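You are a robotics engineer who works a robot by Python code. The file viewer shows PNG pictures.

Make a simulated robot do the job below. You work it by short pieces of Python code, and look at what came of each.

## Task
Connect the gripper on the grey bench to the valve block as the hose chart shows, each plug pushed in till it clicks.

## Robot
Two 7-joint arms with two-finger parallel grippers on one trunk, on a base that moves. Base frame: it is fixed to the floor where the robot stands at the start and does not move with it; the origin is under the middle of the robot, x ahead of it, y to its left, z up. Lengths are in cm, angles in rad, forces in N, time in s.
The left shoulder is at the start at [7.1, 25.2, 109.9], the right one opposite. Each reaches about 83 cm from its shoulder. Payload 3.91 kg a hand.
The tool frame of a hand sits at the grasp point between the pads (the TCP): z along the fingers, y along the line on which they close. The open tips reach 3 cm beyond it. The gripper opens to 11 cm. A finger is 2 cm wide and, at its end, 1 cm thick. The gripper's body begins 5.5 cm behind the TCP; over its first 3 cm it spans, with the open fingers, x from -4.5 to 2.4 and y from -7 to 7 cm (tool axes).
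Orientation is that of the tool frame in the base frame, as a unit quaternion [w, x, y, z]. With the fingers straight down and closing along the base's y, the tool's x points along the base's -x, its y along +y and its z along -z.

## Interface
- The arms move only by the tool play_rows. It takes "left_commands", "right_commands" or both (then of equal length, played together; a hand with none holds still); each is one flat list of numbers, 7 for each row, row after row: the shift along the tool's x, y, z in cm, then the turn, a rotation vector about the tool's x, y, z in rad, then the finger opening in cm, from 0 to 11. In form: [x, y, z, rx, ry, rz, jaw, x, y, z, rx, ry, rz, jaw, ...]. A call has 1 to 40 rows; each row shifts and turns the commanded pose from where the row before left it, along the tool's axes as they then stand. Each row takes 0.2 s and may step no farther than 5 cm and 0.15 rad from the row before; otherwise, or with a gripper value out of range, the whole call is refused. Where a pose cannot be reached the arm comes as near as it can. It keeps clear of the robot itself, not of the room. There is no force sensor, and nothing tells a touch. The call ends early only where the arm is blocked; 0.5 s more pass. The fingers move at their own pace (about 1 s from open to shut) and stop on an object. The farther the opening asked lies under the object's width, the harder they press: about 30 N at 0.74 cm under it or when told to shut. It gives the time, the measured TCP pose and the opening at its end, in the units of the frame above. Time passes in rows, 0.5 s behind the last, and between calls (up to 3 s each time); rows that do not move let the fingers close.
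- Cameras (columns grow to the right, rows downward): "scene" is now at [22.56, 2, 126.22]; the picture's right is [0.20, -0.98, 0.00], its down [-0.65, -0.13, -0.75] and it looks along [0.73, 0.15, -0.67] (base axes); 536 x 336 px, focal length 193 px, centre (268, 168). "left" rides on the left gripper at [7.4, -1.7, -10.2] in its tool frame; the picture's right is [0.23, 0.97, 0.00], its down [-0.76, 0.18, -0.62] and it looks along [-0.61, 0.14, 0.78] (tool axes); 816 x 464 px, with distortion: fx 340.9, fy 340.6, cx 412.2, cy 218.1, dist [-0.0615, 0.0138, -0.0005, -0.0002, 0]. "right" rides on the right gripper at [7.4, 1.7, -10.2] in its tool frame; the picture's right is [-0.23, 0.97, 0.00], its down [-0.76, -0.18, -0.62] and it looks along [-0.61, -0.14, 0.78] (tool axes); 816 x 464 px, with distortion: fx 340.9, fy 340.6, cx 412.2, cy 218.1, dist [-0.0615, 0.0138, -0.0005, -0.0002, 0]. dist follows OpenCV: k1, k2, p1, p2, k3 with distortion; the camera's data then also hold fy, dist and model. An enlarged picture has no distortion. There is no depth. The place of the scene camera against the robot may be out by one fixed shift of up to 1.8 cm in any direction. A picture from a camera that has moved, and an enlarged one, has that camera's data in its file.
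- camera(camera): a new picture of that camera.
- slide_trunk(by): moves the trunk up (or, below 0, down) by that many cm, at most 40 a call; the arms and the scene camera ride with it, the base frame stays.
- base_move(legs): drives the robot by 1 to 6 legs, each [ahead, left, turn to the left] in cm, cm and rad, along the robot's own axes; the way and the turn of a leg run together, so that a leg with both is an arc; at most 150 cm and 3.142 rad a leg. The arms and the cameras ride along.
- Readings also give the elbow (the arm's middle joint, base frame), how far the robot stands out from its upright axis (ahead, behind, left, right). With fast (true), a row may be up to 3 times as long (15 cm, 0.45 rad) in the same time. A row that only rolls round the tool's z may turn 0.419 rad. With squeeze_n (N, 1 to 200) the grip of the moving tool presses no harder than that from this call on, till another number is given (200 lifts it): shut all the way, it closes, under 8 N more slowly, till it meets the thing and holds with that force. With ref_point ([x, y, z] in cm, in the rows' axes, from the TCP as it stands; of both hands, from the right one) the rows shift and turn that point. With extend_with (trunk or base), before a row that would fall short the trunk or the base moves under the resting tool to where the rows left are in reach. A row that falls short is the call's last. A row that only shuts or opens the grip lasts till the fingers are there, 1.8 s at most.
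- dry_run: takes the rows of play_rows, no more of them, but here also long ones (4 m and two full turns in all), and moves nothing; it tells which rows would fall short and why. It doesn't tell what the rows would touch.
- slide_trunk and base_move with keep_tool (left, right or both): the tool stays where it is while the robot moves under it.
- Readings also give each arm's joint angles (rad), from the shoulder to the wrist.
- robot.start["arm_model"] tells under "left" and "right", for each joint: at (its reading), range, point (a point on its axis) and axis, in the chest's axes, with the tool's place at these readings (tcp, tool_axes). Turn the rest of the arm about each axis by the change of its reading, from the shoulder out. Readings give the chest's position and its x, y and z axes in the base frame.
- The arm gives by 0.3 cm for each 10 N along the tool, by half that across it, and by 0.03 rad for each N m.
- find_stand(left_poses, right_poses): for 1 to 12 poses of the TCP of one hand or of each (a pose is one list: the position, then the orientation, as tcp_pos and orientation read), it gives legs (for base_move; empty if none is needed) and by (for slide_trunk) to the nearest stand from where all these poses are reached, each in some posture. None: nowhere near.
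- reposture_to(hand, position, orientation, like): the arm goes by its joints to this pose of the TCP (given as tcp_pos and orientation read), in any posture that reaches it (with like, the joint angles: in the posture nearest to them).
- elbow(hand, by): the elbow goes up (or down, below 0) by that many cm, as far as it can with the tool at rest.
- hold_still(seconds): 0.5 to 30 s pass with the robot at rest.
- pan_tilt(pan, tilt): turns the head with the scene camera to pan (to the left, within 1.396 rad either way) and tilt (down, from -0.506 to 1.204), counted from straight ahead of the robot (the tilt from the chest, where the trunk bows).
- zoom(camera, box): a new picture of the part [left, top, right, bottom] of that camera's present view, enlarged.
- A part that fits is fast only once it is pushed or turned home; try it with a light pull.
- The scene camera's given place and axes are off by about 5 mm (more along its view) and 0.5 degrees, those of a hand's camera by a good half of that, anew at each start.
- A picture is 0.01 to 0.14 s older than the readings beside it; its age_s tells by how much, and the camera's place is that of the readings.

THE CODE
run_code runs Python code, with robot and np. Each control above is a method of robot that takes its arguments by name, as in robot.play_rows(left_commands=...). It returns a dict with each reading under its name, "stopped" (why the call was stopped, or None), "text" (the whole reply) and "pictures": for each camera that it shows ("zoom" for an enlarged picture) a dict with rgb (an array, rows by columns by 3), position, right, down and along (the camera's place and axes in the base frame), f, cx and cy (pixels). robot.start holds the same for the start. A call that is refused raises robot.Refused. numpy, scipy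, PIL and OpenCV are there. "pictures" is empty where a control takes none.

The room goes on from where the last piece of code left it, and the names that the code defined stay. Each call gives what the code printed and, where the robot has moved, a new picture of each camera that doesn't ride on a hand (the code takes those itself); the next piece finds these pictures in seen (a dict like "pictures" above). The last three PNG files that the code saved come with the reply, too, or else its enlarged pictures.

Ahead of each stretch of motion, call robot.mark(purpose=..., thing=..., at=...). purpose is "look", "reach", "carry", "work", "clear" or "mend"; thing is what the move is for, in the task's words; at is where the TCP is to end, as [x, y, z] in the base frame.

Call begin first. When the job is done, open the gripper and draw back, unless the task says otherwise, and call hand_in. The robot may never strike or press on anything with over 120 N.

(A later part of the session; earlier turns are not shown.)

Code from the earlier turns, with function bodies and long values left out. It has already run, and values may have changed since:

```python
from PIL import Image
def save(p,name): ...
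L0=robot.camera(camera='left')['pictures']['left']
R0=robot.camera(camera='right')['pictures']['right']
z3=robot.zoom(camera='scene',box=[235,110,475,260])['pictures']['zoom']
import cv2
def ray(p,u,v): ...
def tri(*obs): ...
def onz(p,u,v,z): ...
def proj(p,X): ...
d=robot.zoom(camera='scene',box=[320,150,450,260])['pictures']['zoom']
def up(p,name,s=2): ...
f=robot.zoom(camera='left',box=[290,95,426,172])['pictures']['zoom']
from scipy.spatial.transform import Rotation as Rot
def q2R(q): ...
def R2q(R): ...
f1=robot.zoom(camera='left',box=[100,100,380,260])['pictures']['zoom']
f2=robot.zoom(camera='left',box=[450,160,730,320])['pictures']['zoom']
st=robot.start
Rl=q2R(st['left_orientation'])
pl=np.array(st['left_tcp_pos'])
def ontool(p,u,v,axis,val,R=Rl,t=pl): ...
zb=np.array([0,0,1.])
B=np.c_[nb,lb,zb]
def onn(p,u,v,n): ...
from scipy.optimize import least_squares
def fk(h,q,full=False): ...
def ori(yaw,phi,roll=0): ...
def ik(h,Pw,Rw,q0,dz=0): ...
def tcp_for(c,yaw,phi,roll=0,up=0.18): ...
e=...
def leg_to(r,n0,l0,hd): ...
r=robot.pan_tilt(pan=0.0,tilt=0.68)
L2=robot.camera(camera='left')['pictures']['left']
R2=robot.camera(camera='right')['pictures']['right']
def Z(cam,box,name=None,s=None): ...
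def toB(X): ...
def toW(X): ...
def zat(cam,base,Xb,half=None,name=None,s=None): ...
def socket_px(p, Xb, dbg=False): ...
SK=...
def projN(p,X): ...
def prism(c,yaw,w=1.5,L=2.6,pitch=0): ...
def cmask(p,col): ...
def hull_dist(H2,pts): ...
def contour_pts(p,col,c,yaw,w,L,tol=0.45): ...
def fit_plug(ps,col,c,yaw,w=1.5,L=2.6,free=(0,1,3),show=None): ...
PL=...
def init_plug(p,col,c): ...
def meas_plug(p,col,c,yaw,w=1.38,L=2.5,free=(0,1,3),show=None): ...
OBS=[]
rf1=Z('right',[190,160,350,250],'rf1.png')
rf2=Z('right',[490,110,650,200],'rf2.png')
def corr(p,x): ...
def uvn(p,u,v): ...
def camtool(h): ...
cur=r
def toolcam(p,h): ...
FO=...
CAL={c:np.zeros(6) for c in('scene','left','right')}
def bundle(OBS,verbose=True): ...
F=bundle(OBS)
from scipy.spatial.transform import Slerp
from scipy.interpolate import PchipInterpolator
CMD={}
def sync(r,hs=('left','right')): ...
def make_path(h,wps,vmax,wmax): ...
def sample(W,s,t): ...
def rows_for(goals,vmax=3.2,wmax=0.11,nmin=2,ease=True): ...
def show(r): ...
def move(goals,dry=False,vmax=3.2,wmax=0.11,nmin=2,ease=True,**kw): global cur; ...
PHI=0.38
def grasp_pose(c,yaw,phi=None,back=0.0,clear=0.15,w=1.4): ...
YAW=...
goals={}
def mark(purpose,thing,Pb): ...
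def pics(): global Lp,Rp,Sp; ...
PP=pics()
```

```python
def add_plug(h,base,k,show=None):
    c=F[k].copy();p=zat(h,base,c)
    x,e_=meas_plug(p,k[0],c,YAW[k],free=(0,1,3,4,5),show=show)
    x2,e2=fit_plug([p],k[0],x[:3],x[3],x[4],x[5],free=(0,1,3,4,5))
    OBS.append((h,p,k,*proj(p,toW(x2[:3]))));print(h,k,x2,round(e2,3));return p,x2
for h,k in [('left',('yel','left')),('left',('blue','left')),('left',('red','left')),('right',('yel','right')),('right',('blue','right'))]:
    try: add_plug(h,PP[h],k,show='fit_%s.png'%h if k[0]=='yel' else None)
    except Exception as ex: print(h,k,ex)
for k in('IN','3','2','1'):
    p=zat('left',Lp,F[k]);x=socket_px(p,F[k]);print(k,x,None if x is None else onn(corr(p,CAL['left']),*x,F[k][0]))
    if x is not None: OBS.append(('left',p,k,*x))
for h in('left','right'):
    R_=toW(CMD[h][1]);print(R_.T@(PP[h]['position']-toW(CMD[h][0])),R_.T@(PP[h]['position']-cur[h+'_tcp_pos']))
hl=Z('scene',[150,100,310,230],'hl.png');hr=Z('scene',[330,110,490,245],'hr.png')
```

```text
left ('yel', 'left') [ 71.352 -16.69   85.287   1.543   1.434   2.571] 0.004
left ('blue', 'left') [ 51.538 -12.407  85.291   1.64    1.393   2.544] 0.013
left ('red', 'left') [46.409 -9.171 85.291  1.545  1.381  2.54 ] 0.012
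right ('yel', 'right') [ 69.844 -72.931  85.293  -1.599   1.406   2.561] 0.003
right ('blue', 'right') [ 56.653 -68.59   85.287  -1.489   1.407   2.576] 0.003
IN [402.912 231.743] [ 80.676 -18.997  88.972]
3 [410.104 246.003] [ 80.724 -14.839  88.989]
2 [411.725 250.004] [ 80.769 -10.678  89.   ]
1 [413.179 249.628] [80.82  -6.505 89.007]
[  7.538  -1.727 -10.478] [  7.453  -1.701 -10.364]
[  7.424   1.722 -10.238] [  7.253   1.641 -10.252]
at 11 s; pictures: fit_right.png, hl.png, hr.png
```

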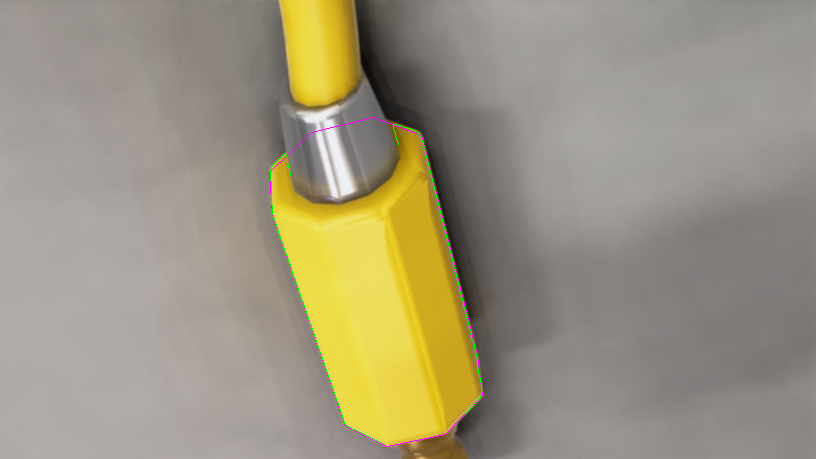

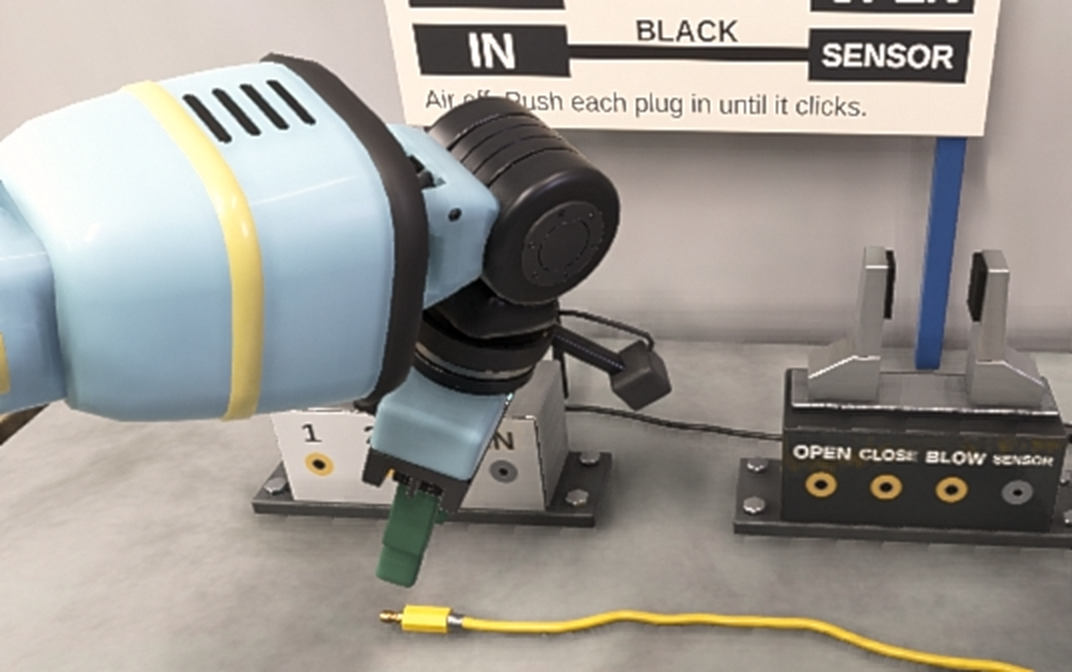

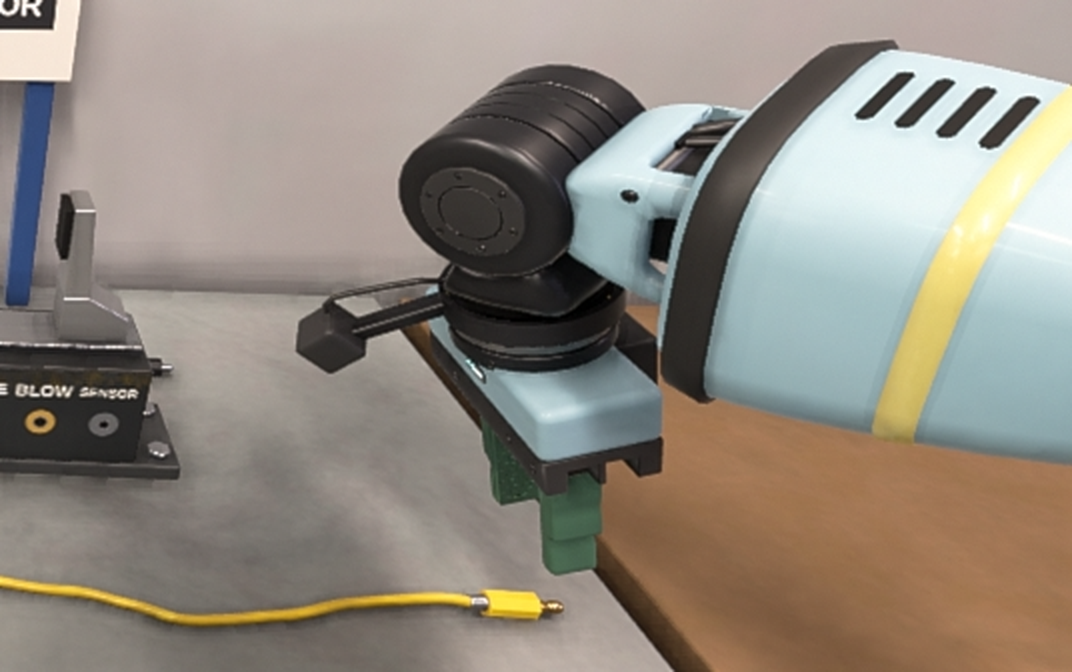

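```python
import inspect
def bundle(OBS,verbose=True,pn=0.07):
    global DP
    keys=sorted({o[2] for o in OBS},key=str);X0={k:np.array(F[k] if k in F else PL[k][0],float) for k in keys}
    cams=['scene','left','right']
    pk_=lambda o:(o[0],)+tuple(np.round(o[1]['position'],2))
    poses=sorted({pk_(o) for o in OBS})
    ci=np.array([cams.index(o[0]) for o in OBS]);ki=np.array([keys.index(o[2]) for o in OBS]);pi=np.array([poses.index(pk_(o)) for o in OBS])
    def orth(p):
        u,_,vt=np.linalg.svd(np.c_[p['right'],p['down'],p['along']]);return u@vt
    RC=np.array([orth(o[1]) for o in OBS]);PC=np.array([o[1]['position'] for o in OBS]);M=np.array([uvn(o[1],o[3],o[4]) for o in OBS])
    SG=np.array([np.hypot(0.5/o[1]['f'],0.0003)*(3 if o[1]['f']<700 else 1) for o in OBS]);nk=len(keys)
    sk=[i for i,k in enumerate(keys) if k in SK];pk=[i for i,k in enumerate(keys) if k not in SK and k[0]!='blk']
    def f(x):
        C=x[:18].reshape(3,6);fg=x[18:21];X=x[21:21+3*nk].reshape(-1,3);D=x[21+3*nk:].reshape(-1,6)
        E=C[ci]+D[pi];d=np.einsum('nji,nj->ni',RC,X[ki]@B.T-PC)-E[:,:3];d=Rot.from_rotvec(-E[:,3:]).apply(d)
        out=list(((d[:,:2]/d[:,2:]-M)/np.hypot(SG,0.02/d[:,2])[:,None]).ravel())
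        for cm,p,(sx,sy),u,v in FO:
            q=corr(p,C[cams.index(cm)]);d=np.array([sx*fg[0],sy*fg[1],fg[2]])-q['position'];z=d@q['along']
            out+=list((np.array([d@q['right'],d@q['down']])/z-uvn(p,u,v))/0.0025)
        out+=list(C[0]/[1,1,1,.008,.008,.008])+list((C[1:]/[.2,.2,.3,.005,.005,.005]).ravel())
        out+=list((fg-[0.97,5.5,2.97])/[.08,.05,.06]);out+=list((D/[pn,pn,pn,.0015,.0015,.0015]).ravel())
        out+=list((X[sk,2]-X[sk,2].mean())/0.02)+list((X[pk,2]-X[pk,2].mean())/0.03)
        A_=np.c_[np.ones(len(sk)),X[sk,1]];out+=list((X[sk,0]-A_@np.linalg.lstsq(A_,X[sk,0],rcond=None)[0])/0.02)
        return np.array(out)
    x0=np.r_[np.concatenate([CAL[c] for c in cams]),0.97,5.5,2.97,np.concatenate([X0[k] for k in keys]),np.zeros(6*len(poses))]
    s=least_squares(f,x0,loss='soft_l1',x_scale='jac',max_nfev=60);x=s.x
    sd=np.sqrt(np.diag(np.linalg.inv(s.jac.T@s.jac)))
    for i,c in enumerate(cams): CAL[c]=x[6*i:6*i+6]
    G={k:x[21+3*i:24+3*i] for i,k in enumerate(keys)}
    DP={p:x[21+3*nk+6*i:27+3*nk+6*i] for i,p in enumerate(poses)}
    if verbose:
        for i,c in enumerate(cams): print(c,CAL[c],sd[6*i:6*i+6])
        rs=s.fun[:2*len(OBS)].reshape(-1,2)
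        print('finger',x[18:21],'med res',np.median(np.abs(rs)),'big',[(o[0],o[2],int(o[1]['f']),r_.round(1)) for o,r_ in zip(OBS,rs) if np.abs(r_).max()>2.5])
        for i,k in enumerate(keys): print(k,G[k],sd[21+3*i:24+3*i])
    return G
OBS=[o for o in OBS if not (o[2] not in SK and (o[1] is L0 or o[1] is R0 or o[1] is z3))]
for cm,p,ks in [('scene',e,[('red','left'),('blue','left')]),('left',f,[('red','left'),('blue','left')]),('scene',d,[('yel','right'),('blue','right'),('red','right')])]:
    for k in ks:
        try:
            x,e_=meas_plug(p,k[0],F[k],YAW[k],free=(0,1,3,4,5));print(cm,k,x,e_);OBS.append((cm,p,k,*proj(p,toW(x[:3]))))
        except Exception as ex: print(k,ex)
F.update(bundle(OBS))
for p,v in DP.items(): print(p,v)
```

```text
('red', 'left') invalid index to scalar variable.
('blue', 'left') invalid index to scalar variable.
left ('red', 'left') [47.398 -9.899 85.291  1.583  1.378  2.585] 0.006654856417443967
left ('blue', 'left') [ 52.337 -13.02   85.291   1.649   1.364   2.566] 0.0069072351632112425
scene ('yel', 'right') [ 70.654 -73.411  85.293  -1.564   1.513   2.035] 0.030222189001467937
scene ('blue', 'right') [ 57.112 -65.988  85.287  -1.475   1.323   8.43 ] 0.02340304336048643
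scene ('red', 'right') [ 48.713 -66.101  85.289  -1.534   1.376   2.476] 0.020947654008138777
scene [-0.065 -0.003  0.546 -0.     0.003  0.007] [0.146 0.127 0.102 0.002 0.002 0.002]
left [ 0.014 -0.077  0.248 -0.003  0.    -0.003] [0.034 0.048 0.074 0.002 0.002 0.001]
right [-0.078 -0.033 -0.314  0.005 -0.001 -0.   ] [0.036 0.057 0.082 0.003 0.002 0.001]
finger [0.96  5.519 2.969] med res 0.15291327870598798 big [('scene', ('blue', 'right'), 590, array([11.3, -4.6]))]
('blue', 'left') [ 52.31  -12.83   85.662] [0.06  0.064 0.09 ]
('blue', 'right') [ 56.984 -68.068  85.657] [0.072 0.064 0.09 ]
('red', 'left') [47.393 -9.741 85.673] [0.061 0.068 0.091]
('red', 'right') [ 48.49  -65.184  85.664] [0.071 0.063 0.092]
('yel', 'left') [ 71.367 -16.876  85.656] [0.065 0.063 0.092]
('yel', 'right') [ 69.939 -72.29   85.678] [0.075 0.079 0.095]
1 [80.519 -7.455 89.463] [0.078 0.082 0.098]
2 [ 80.465 -11.456  89.463] [0.076 0.075 0.098]
3 [ 80.413 -15.455  89.46 ] [0.074 0.071 0.097]
BLOW [ 79.977 -47.426  89.458] [0.074 0.059 0.098]
CLOSE [ 80.032 -43.424  89.462] [0.073 0.06  0.098]
IN [ 80.36 -19.45  89.46] [0.072 0.066 0.098]
OPEN [ 80.086 -39.428  89.461] [0.071 0.06  0.098]
SENSOR [ 79.922 -51.426  89.46 ] [0.077 0.06  0.098]
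('left', np.float64(26.34), np.float64(12.49), np.float64(132.09)) [ 0.027 -0.011 -0.003  0.     0.001  0.   ]
('left', np.float64(40.24), np.float64(-10.49), np.float64(132.25)) [-0.107  0.041  0.018 -0.001 -0.001 -0.001]
('left', np.float64(78.51), np.float64(1.48), np.float64(100.73)) [ 0.01  -0.015  0.035  0.     0.     0.   ]
('right', np.float64(35.41), np.float64(-24.03), np.float64(129.19)) [-0.011  0.001  0.01  -0.    -0.001  0.   ]
('right', np.float64(63.09), np.float64(-40.72), np.float64(129.16)) [ 0.011 -0.037 -0.145  0.001  0.     0.   ]
('right', np.float64(89.92), np.float64(-28.36), np.float64(100.55)) [ 0.048 -0.008 -0.008  0.     0.    -0.   ]
('scene', np.float64(23.94), np.float64(1.12), np.float64(129.53)) [ 0.045 -0.025  0.025  0.001  0.001 -0.   ]
('scene', np.float64(42.52), np.float64(-22.56), np.float64(128.24)) [-0.045  0.025 -0.023 -0.001 -0.001  0.001]
at 11 s; pictures: none, as the robot has not moved
```

```python
OBS=[o for o in OBS if not (o[1] is d and o[2]==('blue','right'))]
ZT=85.0;YS=-0.0136
def camhand(h,p):
    t=toolcam(p,h);Rt=np.c_[t['right'],t['down'],t['along']];u,_,vt=np.linalg.svd(np.c_[p['right'],p['down'],p['along']]);Rw=(u@vt)@Rt.T
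    return toB(p['position']-Rw@t['position']),B.T@Rw
def resync(PP,wc=0.5,wr=0.25):
    for h in('left','right'):
        Pc,Rc=camhand(h,PP[h]);Pr=toB(cur[h+'_tcp_pos']);Rr=B.T@q2R(cur[h+'_orientation'])
        dc,dr=Pc-CMD[h][0],Pr-CMD[h][0];rc,rr=[Rot.from_matrix(x@CMD[h][1].T).as_rotvec() for x in(Rc,Rr)]
        print(h,'cam-cmd',dc.round(2),rc.round(3),'read-cmd',dr.round(2),rr.round(3))
        CMD[h][0]=CMD[h][0]+wc*dc+wr*dr;CMD[h][1]=Rot.from_rotvec(wc*rc+wr*rr).as_matrix()@CMD[h][1]
resync(PP)
YAW[('yel','left')]=1.545;YAW[('yel','right')]=-1.597
goals={}
for h in('left','right'):
    c=F[('yel',h)].copy();c[2]=85.68
    P,R_=grasp_pose(c,YAW[('yel',h)],back=0.15);goals[h]=[(P,R_,3.0)]
mark('reach','yellow hose plugs',goals['left'][0][0])
move(goals,vmax=2.0)
PP=pics()
def rel_plug(h,base,col,c,yaw,show=None,free=(0,1,3),pitch=False):
    p=corr(zat(h,base,c,half=90),CAL[h])
    x,e_=fit_plug([p],col,np.array(c,float),yaw,1.4,2.56,free,show)
    Pc,Rc=camhand(h,base)
    print(h,'plug',x,round(e_,3),'in tool',Rc.T@(x[:3]-Pc));return x
for h in('left','right'):
    c=F[('yel',h)].copy();c[2]=85.68
    rel_plug(h,PP[h],'yel',c,YAW[('yel',h)],show='fit_%s.png'%h,free=(0,1,2,3))
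    print('  wanted in tool',CMD[h][1].T@(c-CMD[h][0]))
```

```text
left cam-cmd [-0.01 -0.29  0.2 ] [-0.002  0.002  0.001] read-cmd [ 0.02 -0.12  0.07] [-0.001  0.001  0.   ]
right cam-cmd [-0.01  0.11  0.01] [ 0.003  0.    -0.003] read-cmd [ 0.08  0.15 -0.08] [ 0.002  0.    -0.002]
t 12.2 stopped None
  left tcp [ 71.39 -18.2   88.33] err [ 0.06 -0.06  0.05] rot err [ 0.001  0.003 -0.002] jaw 3.0 q [ 2.17  0.24 -1.9   1.02  1.52 -1.6   2.3 ]
  right tcp [ 70.07 -71.06  88.24] err [ 0.1  -0.03 -0.04] rot err [ 0.001  0.001 -0.   ] jaw 3.02 q [ 2.17  0.58 -1.86  1.2   1.42 -1.6   2.22]
left plug [ 71.215 -16.553  85.465   1.545   1.4     2.56 ] 0.008 in tool [-0.577  0.051  3.186]
  wanted in tool [-0.21  -0.     2.879]
right plug [ 69.98  -72.541  85.424  -1.594   1.4     2.56 ] 0.004 in tool [-0.355 -0.221  3.186]
  wanted in tool [-0.21   0.     2.879]
at 12 s; pictures: scene, LR.png, fit_left.png, fit_right.png
```

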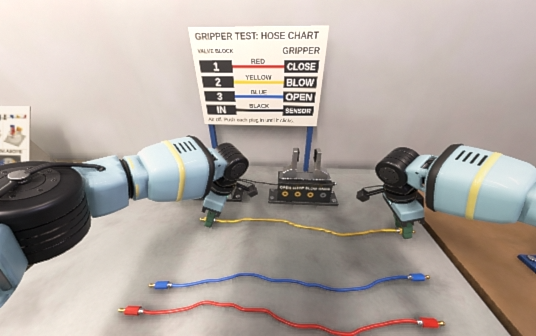

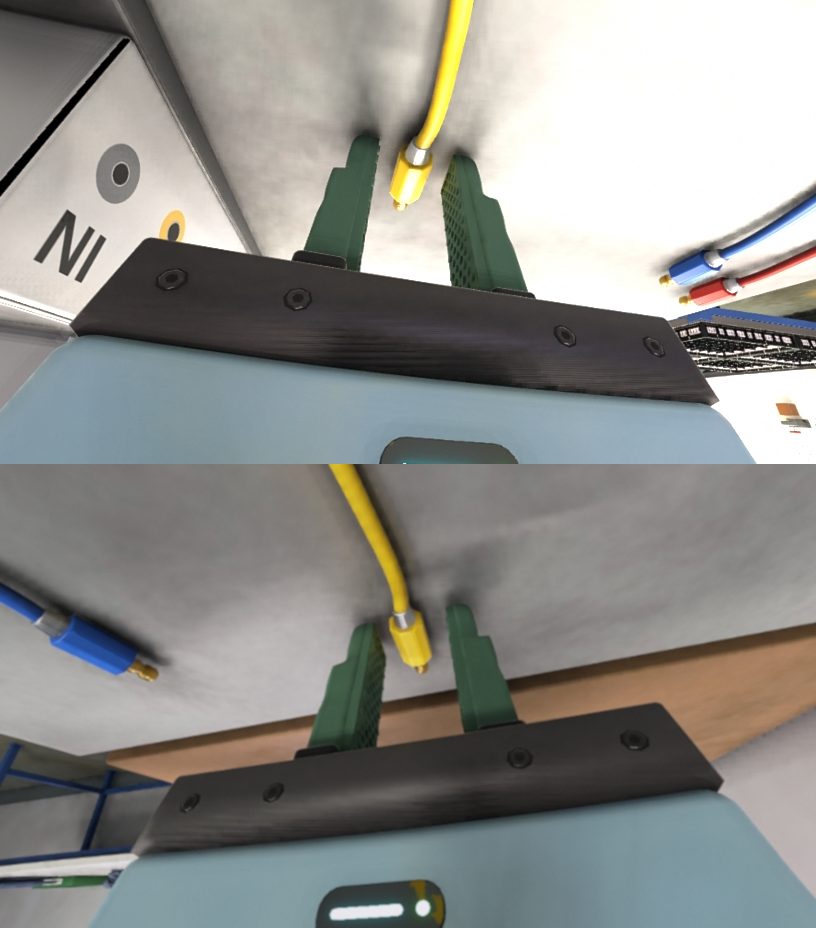

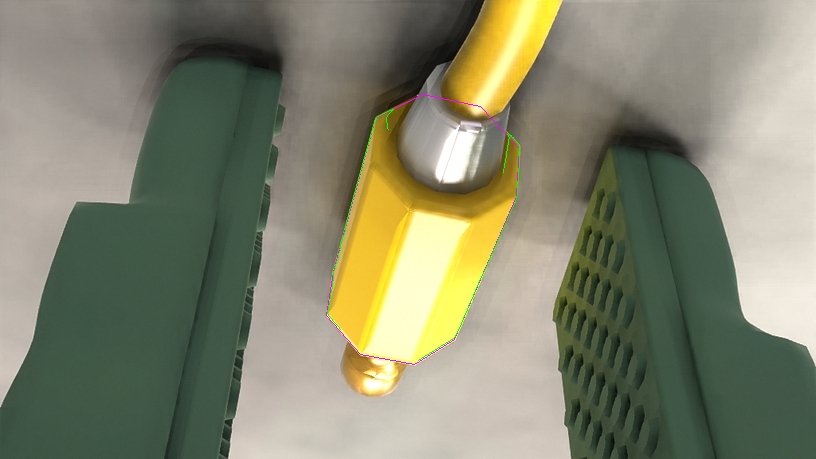

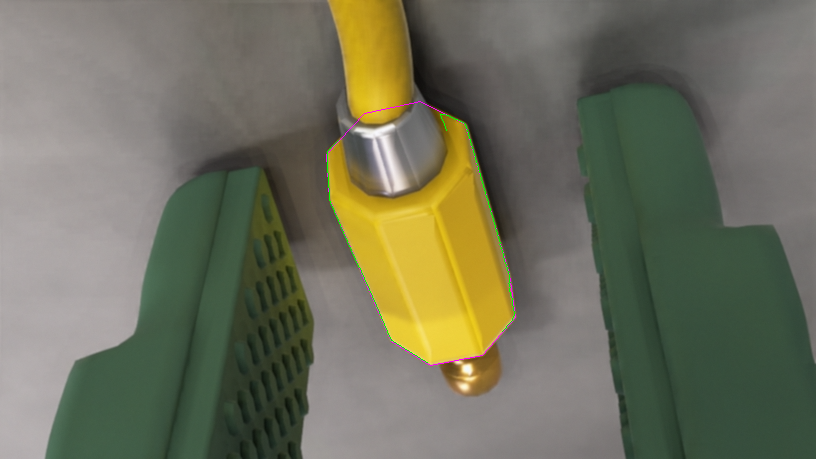

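```python
for h,k in [('left',('yel','left')),('left',('blue','left')),('right',('yel','right')),('right',('blue','right'))]:
    try: add_plug(h,PP[h],k)
    except Exception as ex: print(h,k,ex)
for k in('IN',):
    p=zat('left',Lp,F[k],half=110);x=socket_px(p,F[k]);print(k,x,None if x is None else onn(corr(p,CAL['left']),*x,F[k][0]))
    if x is not None: OBS.append(('left',p,k,*x))
F.update(bundle(OBS))
def dp_of(h,p): return DP.get((h,)+tuple(np.round(p['position'],2)),np.zeros(6))
for h in('left','right'):
    Pc,Rc=camhand(h,corr(PP[h],dp_of(h,PP[h])));print(h,dp_of(h,PP[h]),'hand',Pc,'plug in tool',Rc.T@(F[('yel',h)]-Pc))
    p=corr(zat(h,PP[h],F[('yel',h)],half=90),CAL[h]+dp_of(h,PP[h]))
    print(fit_plug([p],'yel',F[('yel',h)],YAW[('yel',h)],1.4,2.56,(0,1,3,4,5)))
```

```text
left ('yel', 'left') attempt to get argmin of an empty sequence
left ('blue', 'left') [ 51.976 -12.737  85.662   1.678   1.14    3.191] 0.017
right ('yel', 'right') [ 70.073 -72.486  85.678  -1.595   1.356   2.452] 0.003
right ('blue', 'right') [ 57.26  -68.362  85.657  -1.495   1.272   2.526] 0.006
IN [415.371 239.924] [ 80.36  -19.18   89.339]
scene [-0.049  0.013  0.515 -0.     0.003  0.007] [0.145 0.122 0.098 0.002 0.002 0.002]
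left [ 0.002 -0.072  0.208 -0.003  0.001 -0.003] [0.033 0.047 0.068 0.002 0.002 0.001]
right [-0.085 -0.026 -0.356  0.005 -0.001 -0.001] [0.035 0.056 0.072 0.003 0.002 0.001]
finger [0.963 5.533 2.97 ] med res 0.1378311561989667 big []
('blue', 'left') [ 52.274 -12.811  85.65 ] [0.057 0.061 0.076]
('blue', 'right') [ 56.999 -68.069  85.654] [0.063 0.056 0.076]
('red', 'left') [47.352 -9.724 85.664] [0.059 0.065 0.077]
('red', 'right') [ 48.5   -65.193  85.655] [0.063 0.057 0.079]
('yel', 'left') [ 71.343 -16.84   85.648] [0.061 0.059 0.077]
('yel', 'right') [ 69.975 -72.288  85.659] [0.063 0.069 0.078]
1 [80.488 -7.411 89.46 ] [0.074 0.078 0.081]
2 [ 80.437 -11.412  89.46 ] [0.071 0.071 0.08 ]
3 [ 80.389 -15.412  89.457] [0.069 0.067 0.08 ]
BLOW [ 79.983 -47.395  89.454] [0.067 0.054 0.081]
CLOSE [ 80.033 -43.392  89.457] [0.066 0.054 0.081]
IN [ 80.338 -19.407  89.458] [0.067 0.062 0.08 ]
OPEN [ 80.084 -39.394  89.457] [0.065 0.054 0.081]
SENSOR [ 79.932 -51.397  89.456] [0.069 0.054 0.081]
left [-0.08  -0.016 -0.045 -0.    -0.001  0.001] hand [ 71.323 -18.302  88.225] plug in tool [-0.4    0.009  2.937]
(array([ 71.339, -17.368,  85.648,   1.562,   1.361,   3.655]), 0.015302367672084139)
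right [-0.039  0.026 -0.014 -0.    -0.     0.001] hand [ 70.19  -71.035  88.283] plug in tool [-0.202 -0.186  2.903]
(array([ 69.976, -72.275,  85.659,  -1.595,   1.375,   2.479]), 0.003564376147505589)
at 12 s; pictures: 082_zoom.png, 083_zoom.png, 084_zoom.png
```

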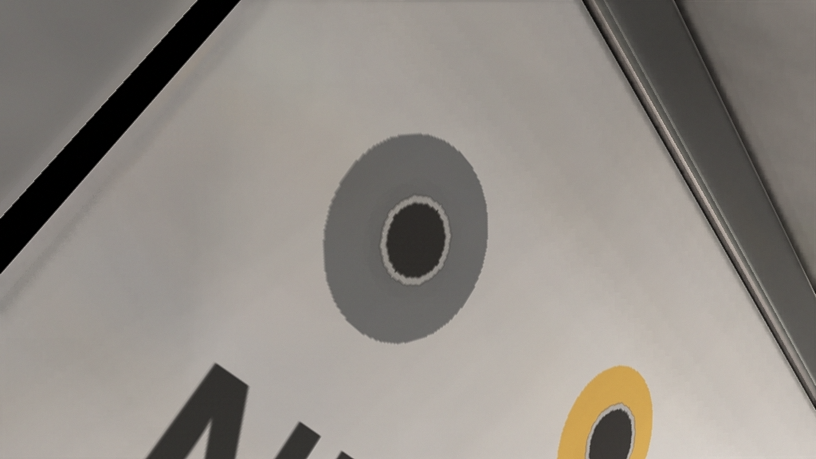

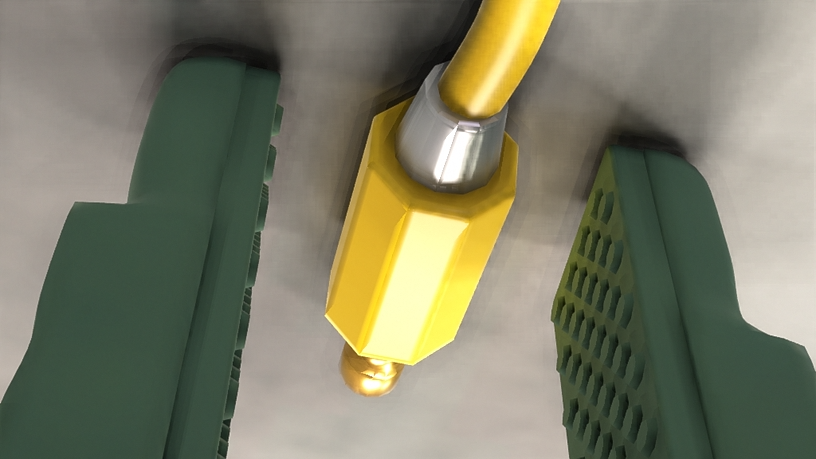

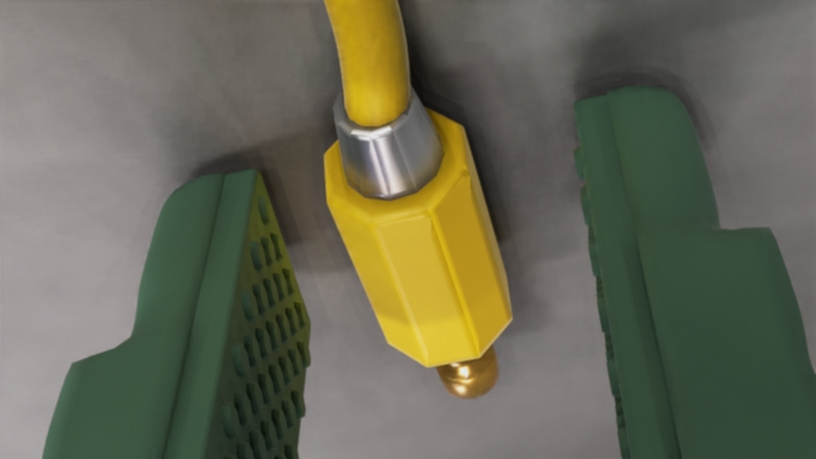

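```python
OBS=[o for o in OBS if not (o[2]==('blue','left') and np.allclose(o[1]['position'],Lp['position']))]
def grip(j,hs=('left','right'),shift=None,**kw):
    global cur
    rows={}
    for h in hs:
        row=[]
        if shift is not None:
            d=CMD[h][1].T@np.array(shift[h],float);CMD[h][0]=CMD[h][0]+shift[h]
            row+=[*map(float,d),0,0,0,float(min(CMD[h][2],2.4))]
        row+=[0,0,0,0,0,0,float(j)];rows[h+'_commands']=row;CMD[h][2]=float(j)
    cur=robot.play_rows(**rows,**kw);show(cur);return cur
grip(0,shift={'left':np.array([0,0.15,0]),'right':np.array([-0.15,0,0])})
PP=pics()
def cmask(p,col):
    im=cv2.GaussianBlur(np.asarray(p['rgb']).astype(np.uint8),(0,0),0.8)
    hsv=cv2.cvtColor(im,cv2.COLOR_RGB2HSV).astype(int);h,s,v=hsv[...,0],hsv[...,1],hsv[...,2]
    if col=='red': m=((h<8)|(h>170))&(s>120)&(v>60)
    if col=='blue': m=(h>98)&(h<120)&(s>105)&(v>60)
    if col=='yel': m=(h>20)&(h<34)&(((s>105)&(v>120))|((s>45)&(v>245)))
    if col=='blk': m=(v<85)&(s<70)
    return m.astype(np.uint8)
def handzoom(name='hz.png',half=80,box=None):
    global HZ
    HZ={h:Z(h,box or [412-half,195-half*464/816,412+half,195+half*464/816]) for h in('left','right')}
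    Image.fromarray(np.vstack([HZ['left']['rgb'],HZ['right']['rgb']]).astype(np.uint8)).save(name);return HZ
HZ0=handzoom()
```

```text
t 12.9 stopped None
  left tcp [ 71.39 -18.02  88.18] err [ 0.06 -0.04 -0.1 ] rot err [-0.002  0.004 -0.002] jaw 1.27 q [ 2.2   0.24 -1.95  1.02  1.57 -1.58  2.3 ]
  right tcp [ 70.09 -71.04  88.3 ] err [ 0.27 -0.01  0.02] rot err [ 0.002 -0.001  0.001] jaw 1.29 q [ 2.19  0.58 -1.89  1.21  1.44 -1.59  2.23]
at 13 s; pictures: scene, LR.png, hz.png
```

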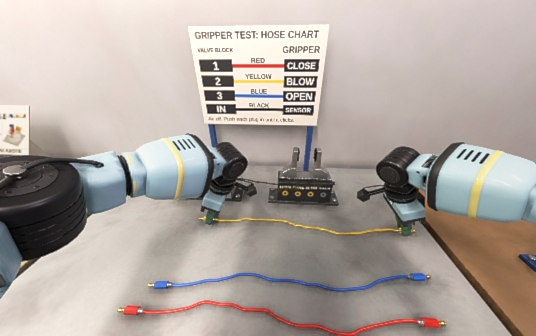

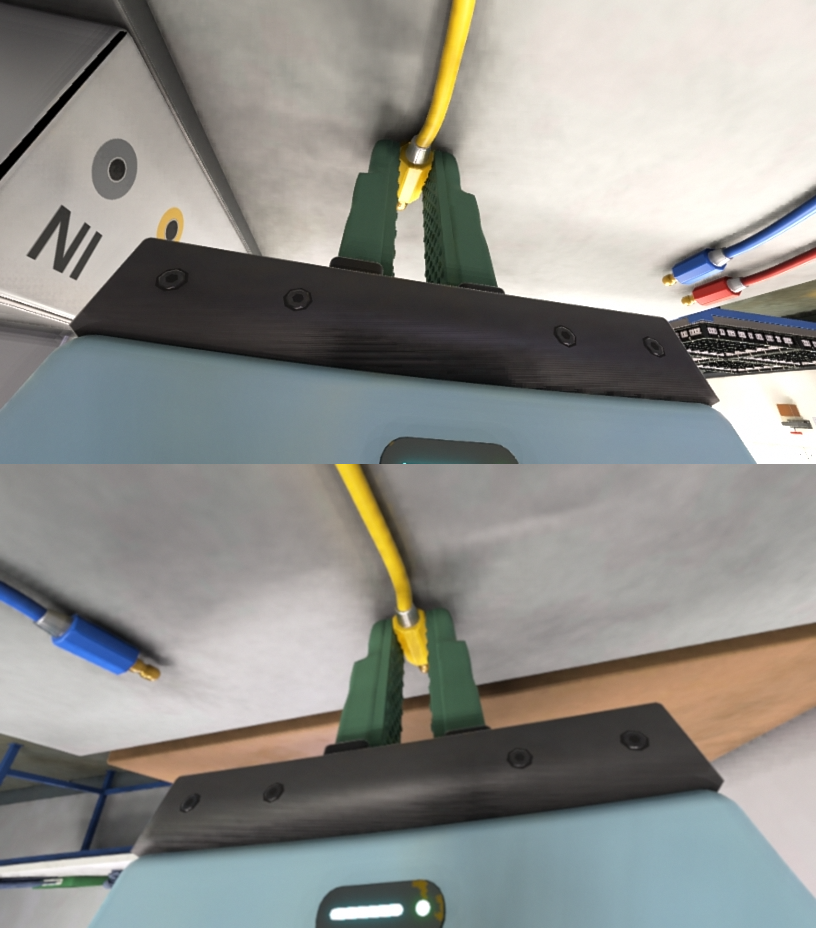

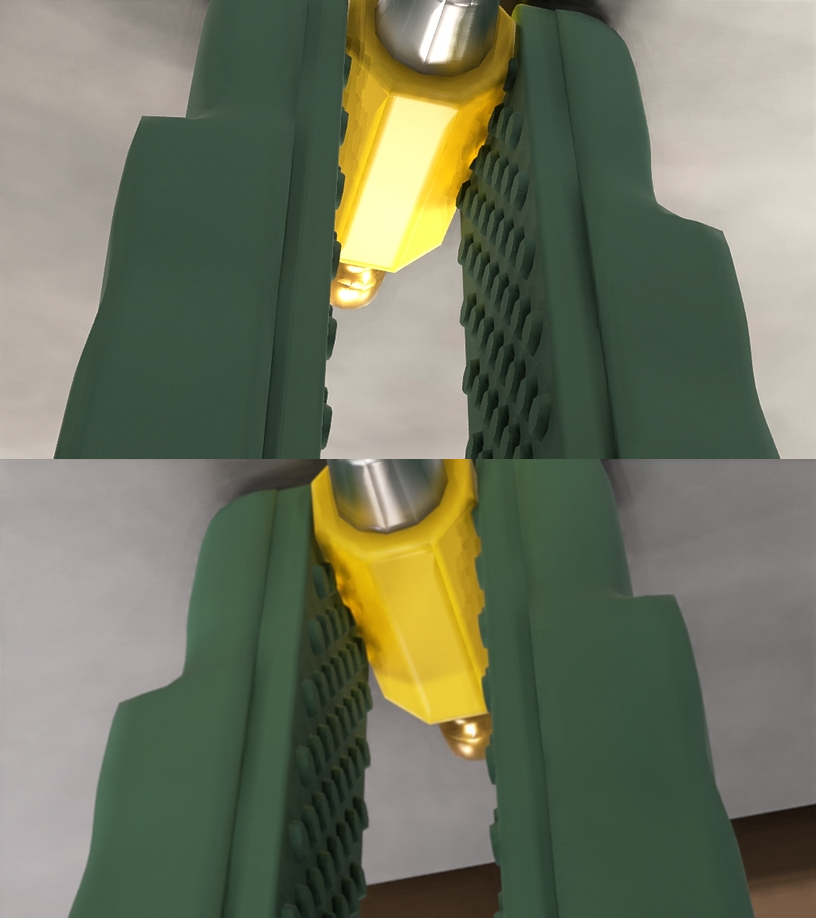

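```python
CT={'left':np.array([-0.27,0,2.88]),'right':np.array([-0.2,0,2.9])}
ax_s=np.array([np.cos(YS),np.sin(YS),0]);lat_s=np.array([-np.sin(YS),np.cos(YS),0])
HL,PIN=1.25,1.45
def sock_pose(h,k,gap,phi=None,dz=0):
    # gap: from the body's front face to the panel
    R=ori(YS,PHI if phi is None else phi);c=F[k]-ax_s*(gap+HL)+zb*dz
    return c-R@CT[h],R
def mid_ori(R0,R1,t): return Slerp([0,1],Rot.from_matrix([R0,R1]))(t).as_matrix()
resync(PP,0.3,0.3)
goals={}
for h,k in(('left','2'),('right','BLOW')):
    P,R_=sock_pose(h,k,3.6);P0,R0_=CMD[h][:2]
    goals[h]=[(P0+0.05*(P-P0)*[1,1,0]+zb*2.2,mid_ori(R0_,R_,0.02),0),(P0+(P-P0)*[0.3,0.65,0]+zb*5,mid_ori(R0_,R_,0.6),0),(P,R_,0)]
move(goals,dry=True)
```

```text
left cam-cmd [ 0.13 -0.06 -0.1 ] [-0.001  0.003 -0.003] read-cmd [ 0.06 -0.04 -0.1 ] [-0.002  0.004 -0.002]
right cam-cmd [ 0.24 -0.03  0.03] [ 0.002 -0.001  0.   ] read-cmd [ 0.27 -0.01  0.02] [ 0.002 -0.001  0.001]
17 rows: every row is in reach
at 13 s; pictures: scene
```

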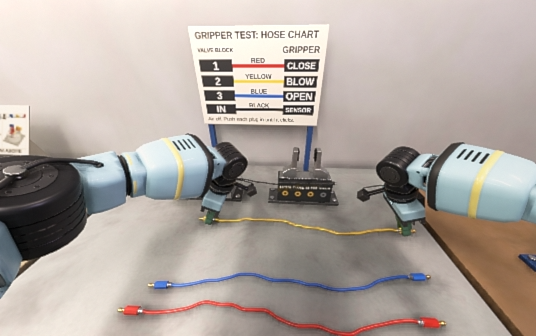

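```python
mark('carry','yellow hose',goals['left'][-1][0])
move(goals)
PP=pics();resync(PP,0,0)
HZ1=handzoom()
```

```text
t 16.8 stopped None
  left tcp [ 74.16 -11.24  91.93] err [-0.11  0.09 -0.1 ] rot err [ 0.001 -0.003 -0.002] jaw 1.27 q [ 2.25  0.66 -1.85  1.38  1.47 -1.13  0.74]
  right tcp [ 73.78 -47.43  92.07] err [-0.09 -0.12 -0.  ] rot err [0.003 0.002 0.002] jaw 1.29 q [ 2.2   0.32 -1.77  1.29  1.4  -1.24  1.04]
left cam-cmd [-0.07  0.01 -0.05] [ 0.    -0.002 -0.   ] read-cmd [-0.11  0.09 -0.1 ] [ 0.001 -0.003 -0.002]
right cam-cmd [-0.11 -0.11  0.11] [0.002 0.002 0.   ] read-cmd [-0.09 -0.12 -0.  ] [0.003 0.002 0.002]
at 17 s; pictures: scene, LR.png, hz.png
```

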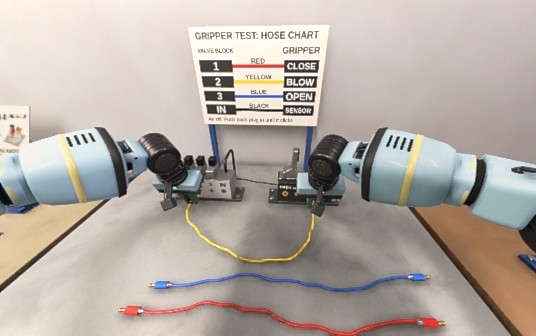

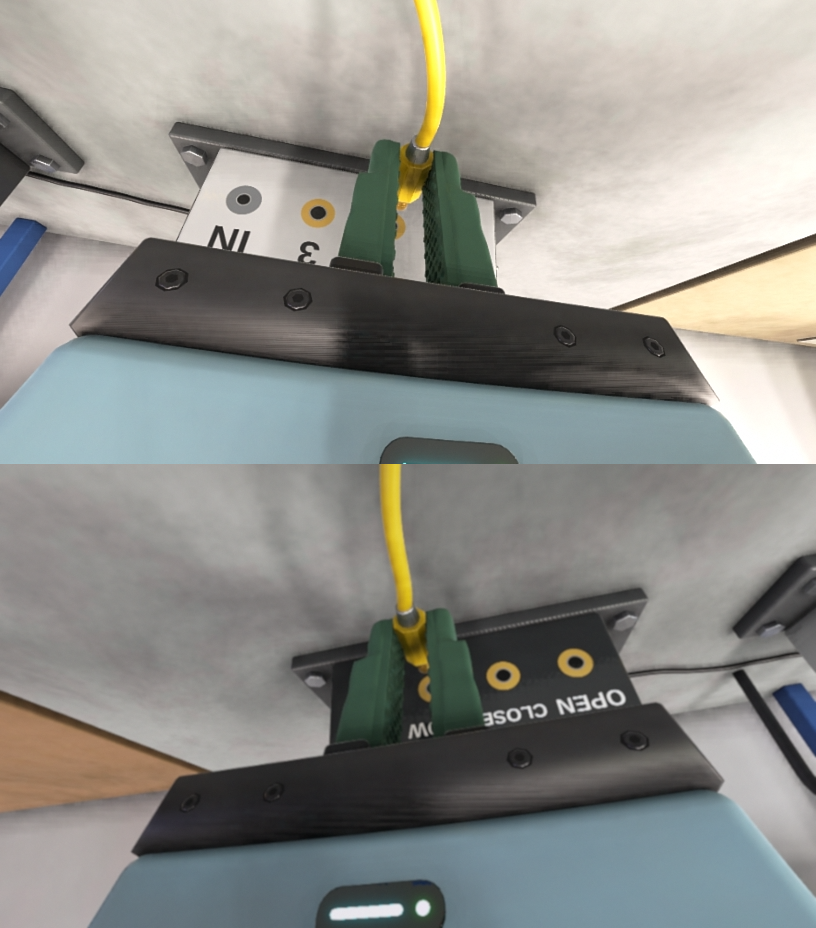

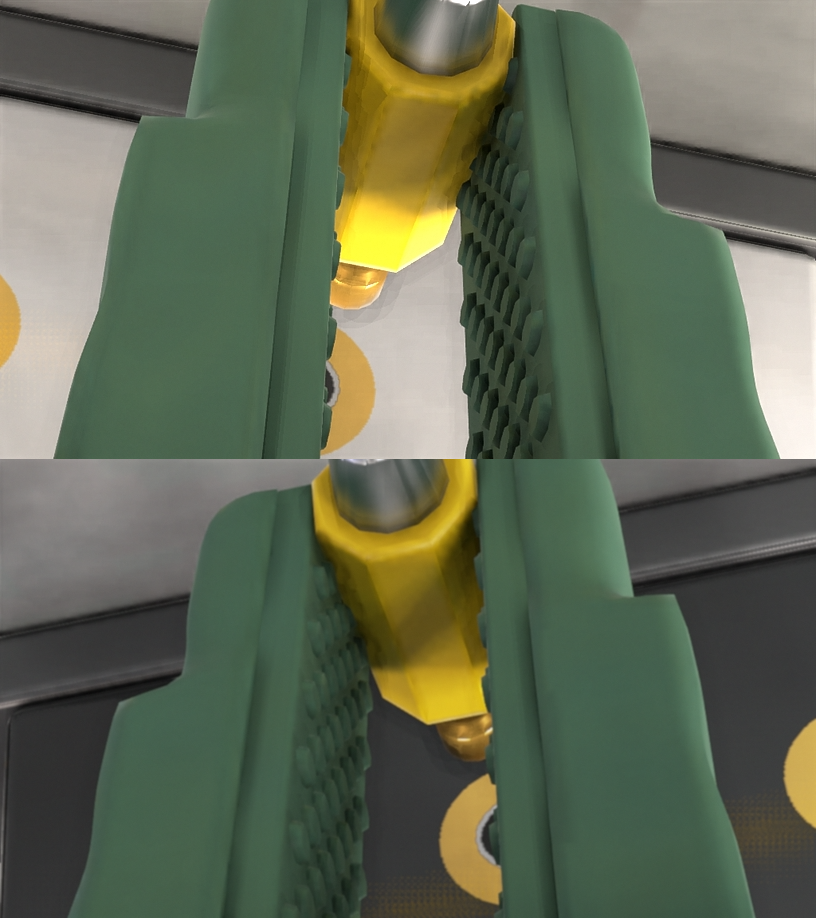

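```python
def hole_px(p,Xb,h):
    # hole centre: the dark disc inside its bright rim, as a fitted ellipse
    pc=corr(p,CAL[h]);u,v=proj(pc,toW(Xb));rad=p['f']/((toW(Xb)-pc['position'])@pc['along'])
    g=cv2.GaussianBlur(np.asarray(p['rgb']).astype(np.float32),(0,0),1.0).max(2)
    yy,xx=np.mgrid[:g.shape[0],:g.shape[1]];win=(xx-u)**2+(yy-v)**2<(0.6*rad)**2
    lo=np.percentile(g[win],3);hi=np.percentile(g[win],90)
    n,lab,stt,cen=cv2.connectedComponentsWithStats((g<lo+0.4*(hi-lo)).astype(np.uint8))
    for i in range(1,n):
        ar=stt[i,4]/rad**2
        if 0.08<ar<0.75 and max(stt[i,2:4])<1.2*rad and np.hypot(*(cen[i]-[u,v]))<0.5*rad:
            cs,_=cv2.findContours((lab==i).astype(np.uint8),cv2.RETR_EXTERNAL,cv2.CHAIN_APPROX_NONE)
            el=cv2.fitEllipse(cs[0]);fill=stt[i,4]/(np.pi*el[1][0]*el[1][1]/4)
            if 0.93<fill<1.15: return np.array(el[0]),ar,np.array(el[1])/rad
    return None
def see_sockets(h,ks,add=True):
    out=[]
    for k in ks:
        p=zat(h,PP[h],F[k],half=70);x=hole_px(p,F[k],h)
        if x is None: print(h,k,'not seen');continue
        print(h,k,'size',x[2].round(2),'seen-expected',(onn(corr(p,CAL[h]),*x[0],F[k][0])-F[k])[1:])
        out.append((h,p,k,*x[0]))
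    if add: OBS.extend(out)
    return out
see_sockets('left',['3','IN']);see_sockets('right',['OPEN','CLOSE'])
# the left view of the yellow plug before the grip
F.update(bundle(OBS))
def hand_now(h): return camhand(h,corr(PP[h],dp_of(h,PP[h])))
def in_hand(h,p,pts,z_prior):
    # pts: pixel of plug corners (side, up) on the front face
    q=corr(toolcam(p,h),CAL[h]);a=np.array([-np.cos(PHI),0,np.sin(PHI)]);u=np.array([-np.sin(PHI),0,-np.cos(PHI)]);out=[]
    for (s_,t_),(px,py) in pts:
        o,d=ray(q,px,py);X=o+d*((z_prior@u+t_)-o@u)/(d@u);out.append(X-a*HL-u*t_-np.array([0,s_,0]))
    return np.array(out)
print(in_hand('left',HZ1['left'],[((0.29,0.7),(397,272)),((0.7,0.29),(443,245))],CT['left']))
print(in_hand('right',HZ1['right'],[((-0.29,0.7),(430,265)),((-0.7,0.29),(384,241))],CT['right']))
for h,k in(('left','2'),('right','BLOW')):
    Pc,Rc=hand_now(h);c=Pc+Rc@CT[h];print(h,'hand-cmd',Pc-CMD[h][0],'socket-plug',F[k]-c,'axis',Rc@np.array([-np.cos(PHI),0,np.sin(PHI)]))
```

```text
left 3 size [0.7  0.84] seen-expected [-0.08  0.08]
left IN size [0.52 0.7 ] seen-expected [-0.047  0.087]
right OPEN size [0.68 0.89] seen-expected [-0.075  0.05 ]
right CLOSE size [0.69 0.84] seen-expected [-0.062  0.033]
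scene [-0.027 -0.004  0.528 -0.     0.003  0.007] [0.146 0.123 0.099 0.002 0.002 0.002]
left [ 0.005 -0.07   0.191 -0.003  0.001 -0.003] [0.033 0.048 0.069 0.002 0.002 0.001]
right [-0.082 -0.028 -0.372  0.004 -0.001 -0.001] [0.035 0.056 0.069 0.003 0.002 0.001]
finger [0.964 5.538 2.965] med res 0.13100597733581748 big []
('blue', 'left') [ 52.296 -12.838  85.685] [0.053 0.058 0.072]
('blue', 'right') [ 57.003 -68.074  85.686] [0.06  0.054 0.072]
('red', 'left') [47.375 -9.752 85.695] [0.055 0.062 0.073]
('red', 'right') [ 48.508 -65.197  85.687] [0.06  0.055 0.075]
('yel', 'left') [ 71.36 -16.87  85.68] [0.056 0.054 0.071]
('yel', 'right') [ 69.975 -72.296  85.689] [0.061 0.065 0.074]
1 [80.502 -7.447 89.493] [0.067 0.068 0.071]
2 [ 80.45  -11.446  89.493] [0.064 0.061 0.07 ]
3 [ 80.399 -15.451  89.492] [0.062 0.056 0.07 ]
BLOW [ 79.986 -47.416  89.487] [0.061 0.048 0.071]
CLOSE [ 80.037 -43.417  89.489] [0.06  0.045 0.071]
IN [ 80.351 -19.437  89.49 ] [0.059 0.052 0.069]
OPEN [ 80.091 -39.421  89.492] [0.058 0.047 0.07 ]
SENSOR [ 79.934 -51.416  89.489] [0.063 0.049 0.071]
[[-0.386  0.037  2.926]
 [-0.413  0.039  2.937]]
[[-0.163  0.024  2.885]
 [-0.22   0.005  2.908]]
left hand-cmd [-0.096  0.051 -0.083] socket-plug [ 4.956 -0.153  0.115] axis [ 1.    -0.014  0.001]
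right hand-cmd [-0.119 -0.083  0.098] socket-plug [ 4.978 -0.011 -0.062] axis [ 1.    -0.013 -0.002]
at 17 s; pictures: 102_zoom.png, 103_zoom.png, 104_zoom.png
```

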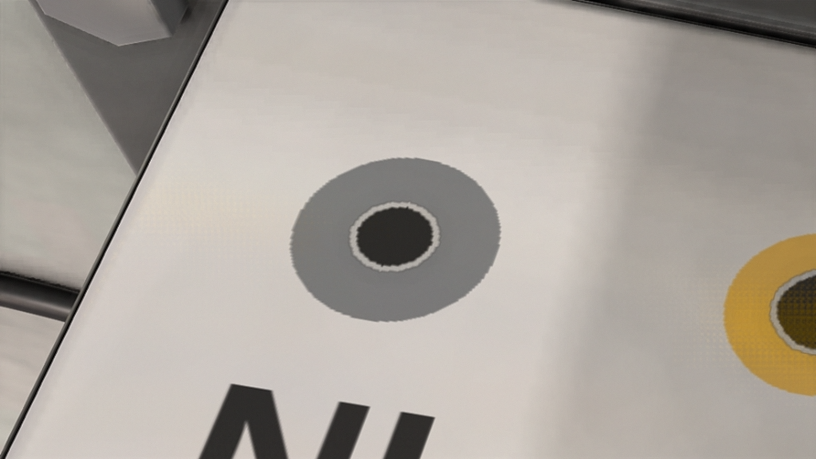

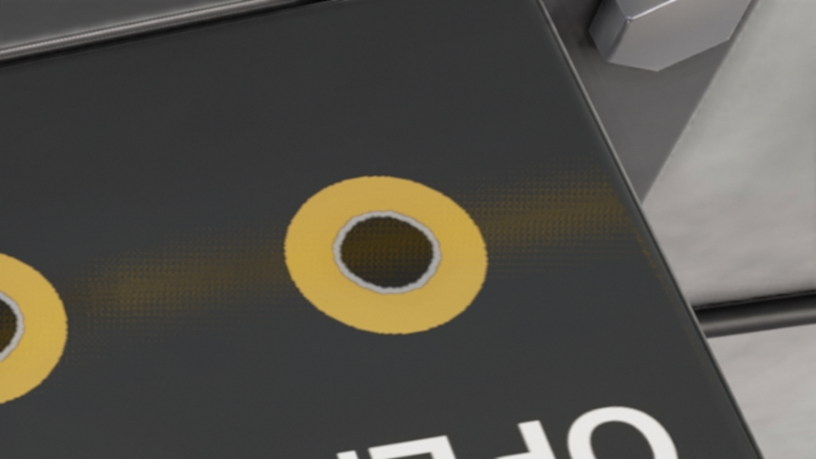

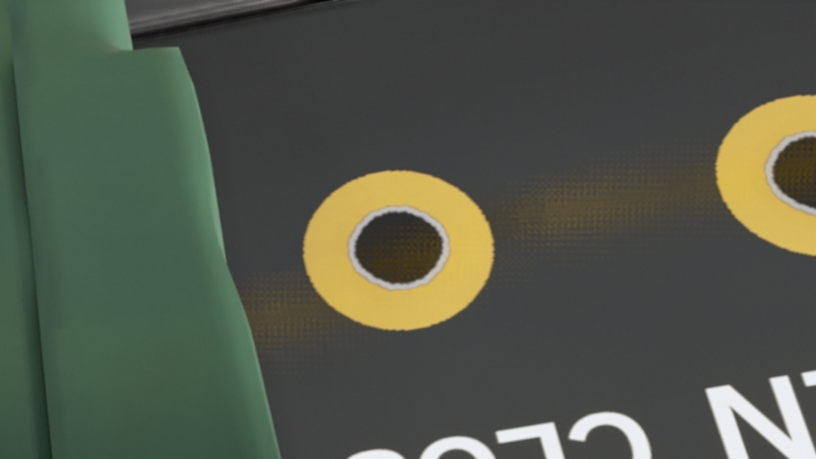

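```python
CT={'left':np.array([-0.40,0.038,2.93]),'right':np.array([-0.19,0.015,2.9])}
AT=np.array([-np.cos(PHI),0,np.sin(PHI)])
def state(ks,verbose=True):
    out={}
    for h,k in ks.items():
        Pc,Rc=hand_now(h);c=Pc+Rc@CT[h];d=F[k]-c
        out[h]=np.array([d@ax_s-HL,d@lat_s,d[2]])
        if verbose: print(h,k,'gap, lateral, up to socket',out[h],'hand-cmd',Pc-CMD[h][0],'axis',Rc@AT)
    return out
KS={'left':'2','right':'BLOW'}
s_=state(KS)
goals={h:[(CMD[h][0]+ax_s*(s_[h][0]-1.75)+lat_s*s_[h][1]+zb*s_[h][2],CMD[h][1],0)] for h in KS}
mark('work','yellow hose plugs',goals['left'][-1][0]+ax_s*1.75)
move(goals,vmax=1.0,ease=False)
PP=pics();HZ2=handzoom()
see_sockets('left',['3','IN']);see_sockets('right',['OPEN','CLOSE'])
F.update(bundle(OBS,False));s_=state(KS)
```

```text
left 2 gap, lateral, up to socket [ 3.568 -0.123  0.113] hand-cmd [-0.096  0.051 -0.083] axis [ 1.    -0.014  0.001]
right BLOW gap, lateral, up to socket [ 3.737  0.041 -0.059] hand-cmd [-0.119 -0.083  0.098] axis [ 1.    -0.013 -0.002]
t 17.8 stopped None
  left tcp [ 76.15 -11.5   92.1 ] err [ 0.07 -0.02 -0.05] rot err [ 0.002 -0.004  0.   ] jaw 1.27 q [ 2.27  0.6  -1.87  1.28  1.52 -1.12  0.69]
  right tcp [ 75.79 -47.5   92.03] err [-0.07 -0.2   0.02] rot err [ 0.001  0.003 -0.   ] jaw 1.29 q [ 2.21  0.28 -1.78  1.18  1.44 -1.22  0.97]
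left 3 size [0.68 0.85] seen-expected [-0.056 -0.028]
left IN size [0.51 0.7 ] seen-expected [-0.055 -0.025]
right OPEN size [0.66 0.9 ] seen-expected [-0.152 -0.14 ]
right CLOSE size [0.68 0.85] seen-expected [-0.154 -0.148]
left 2 gap, lateral, up to socket [ 1.698  0.134 -0.093] hand-cmd [-0.049 -0.108 -0.015] axis [ 1.    -0.013  0.004]
right BLOW gap, lateral, up to socket [ 1.766 -0.008  0.138] hand-cmd [-0.139 -0.096 -0.06 ] axis [ 1.    -0.014 -0.003]
at 18 s; pictures: scene, LR.png, hz.png
```

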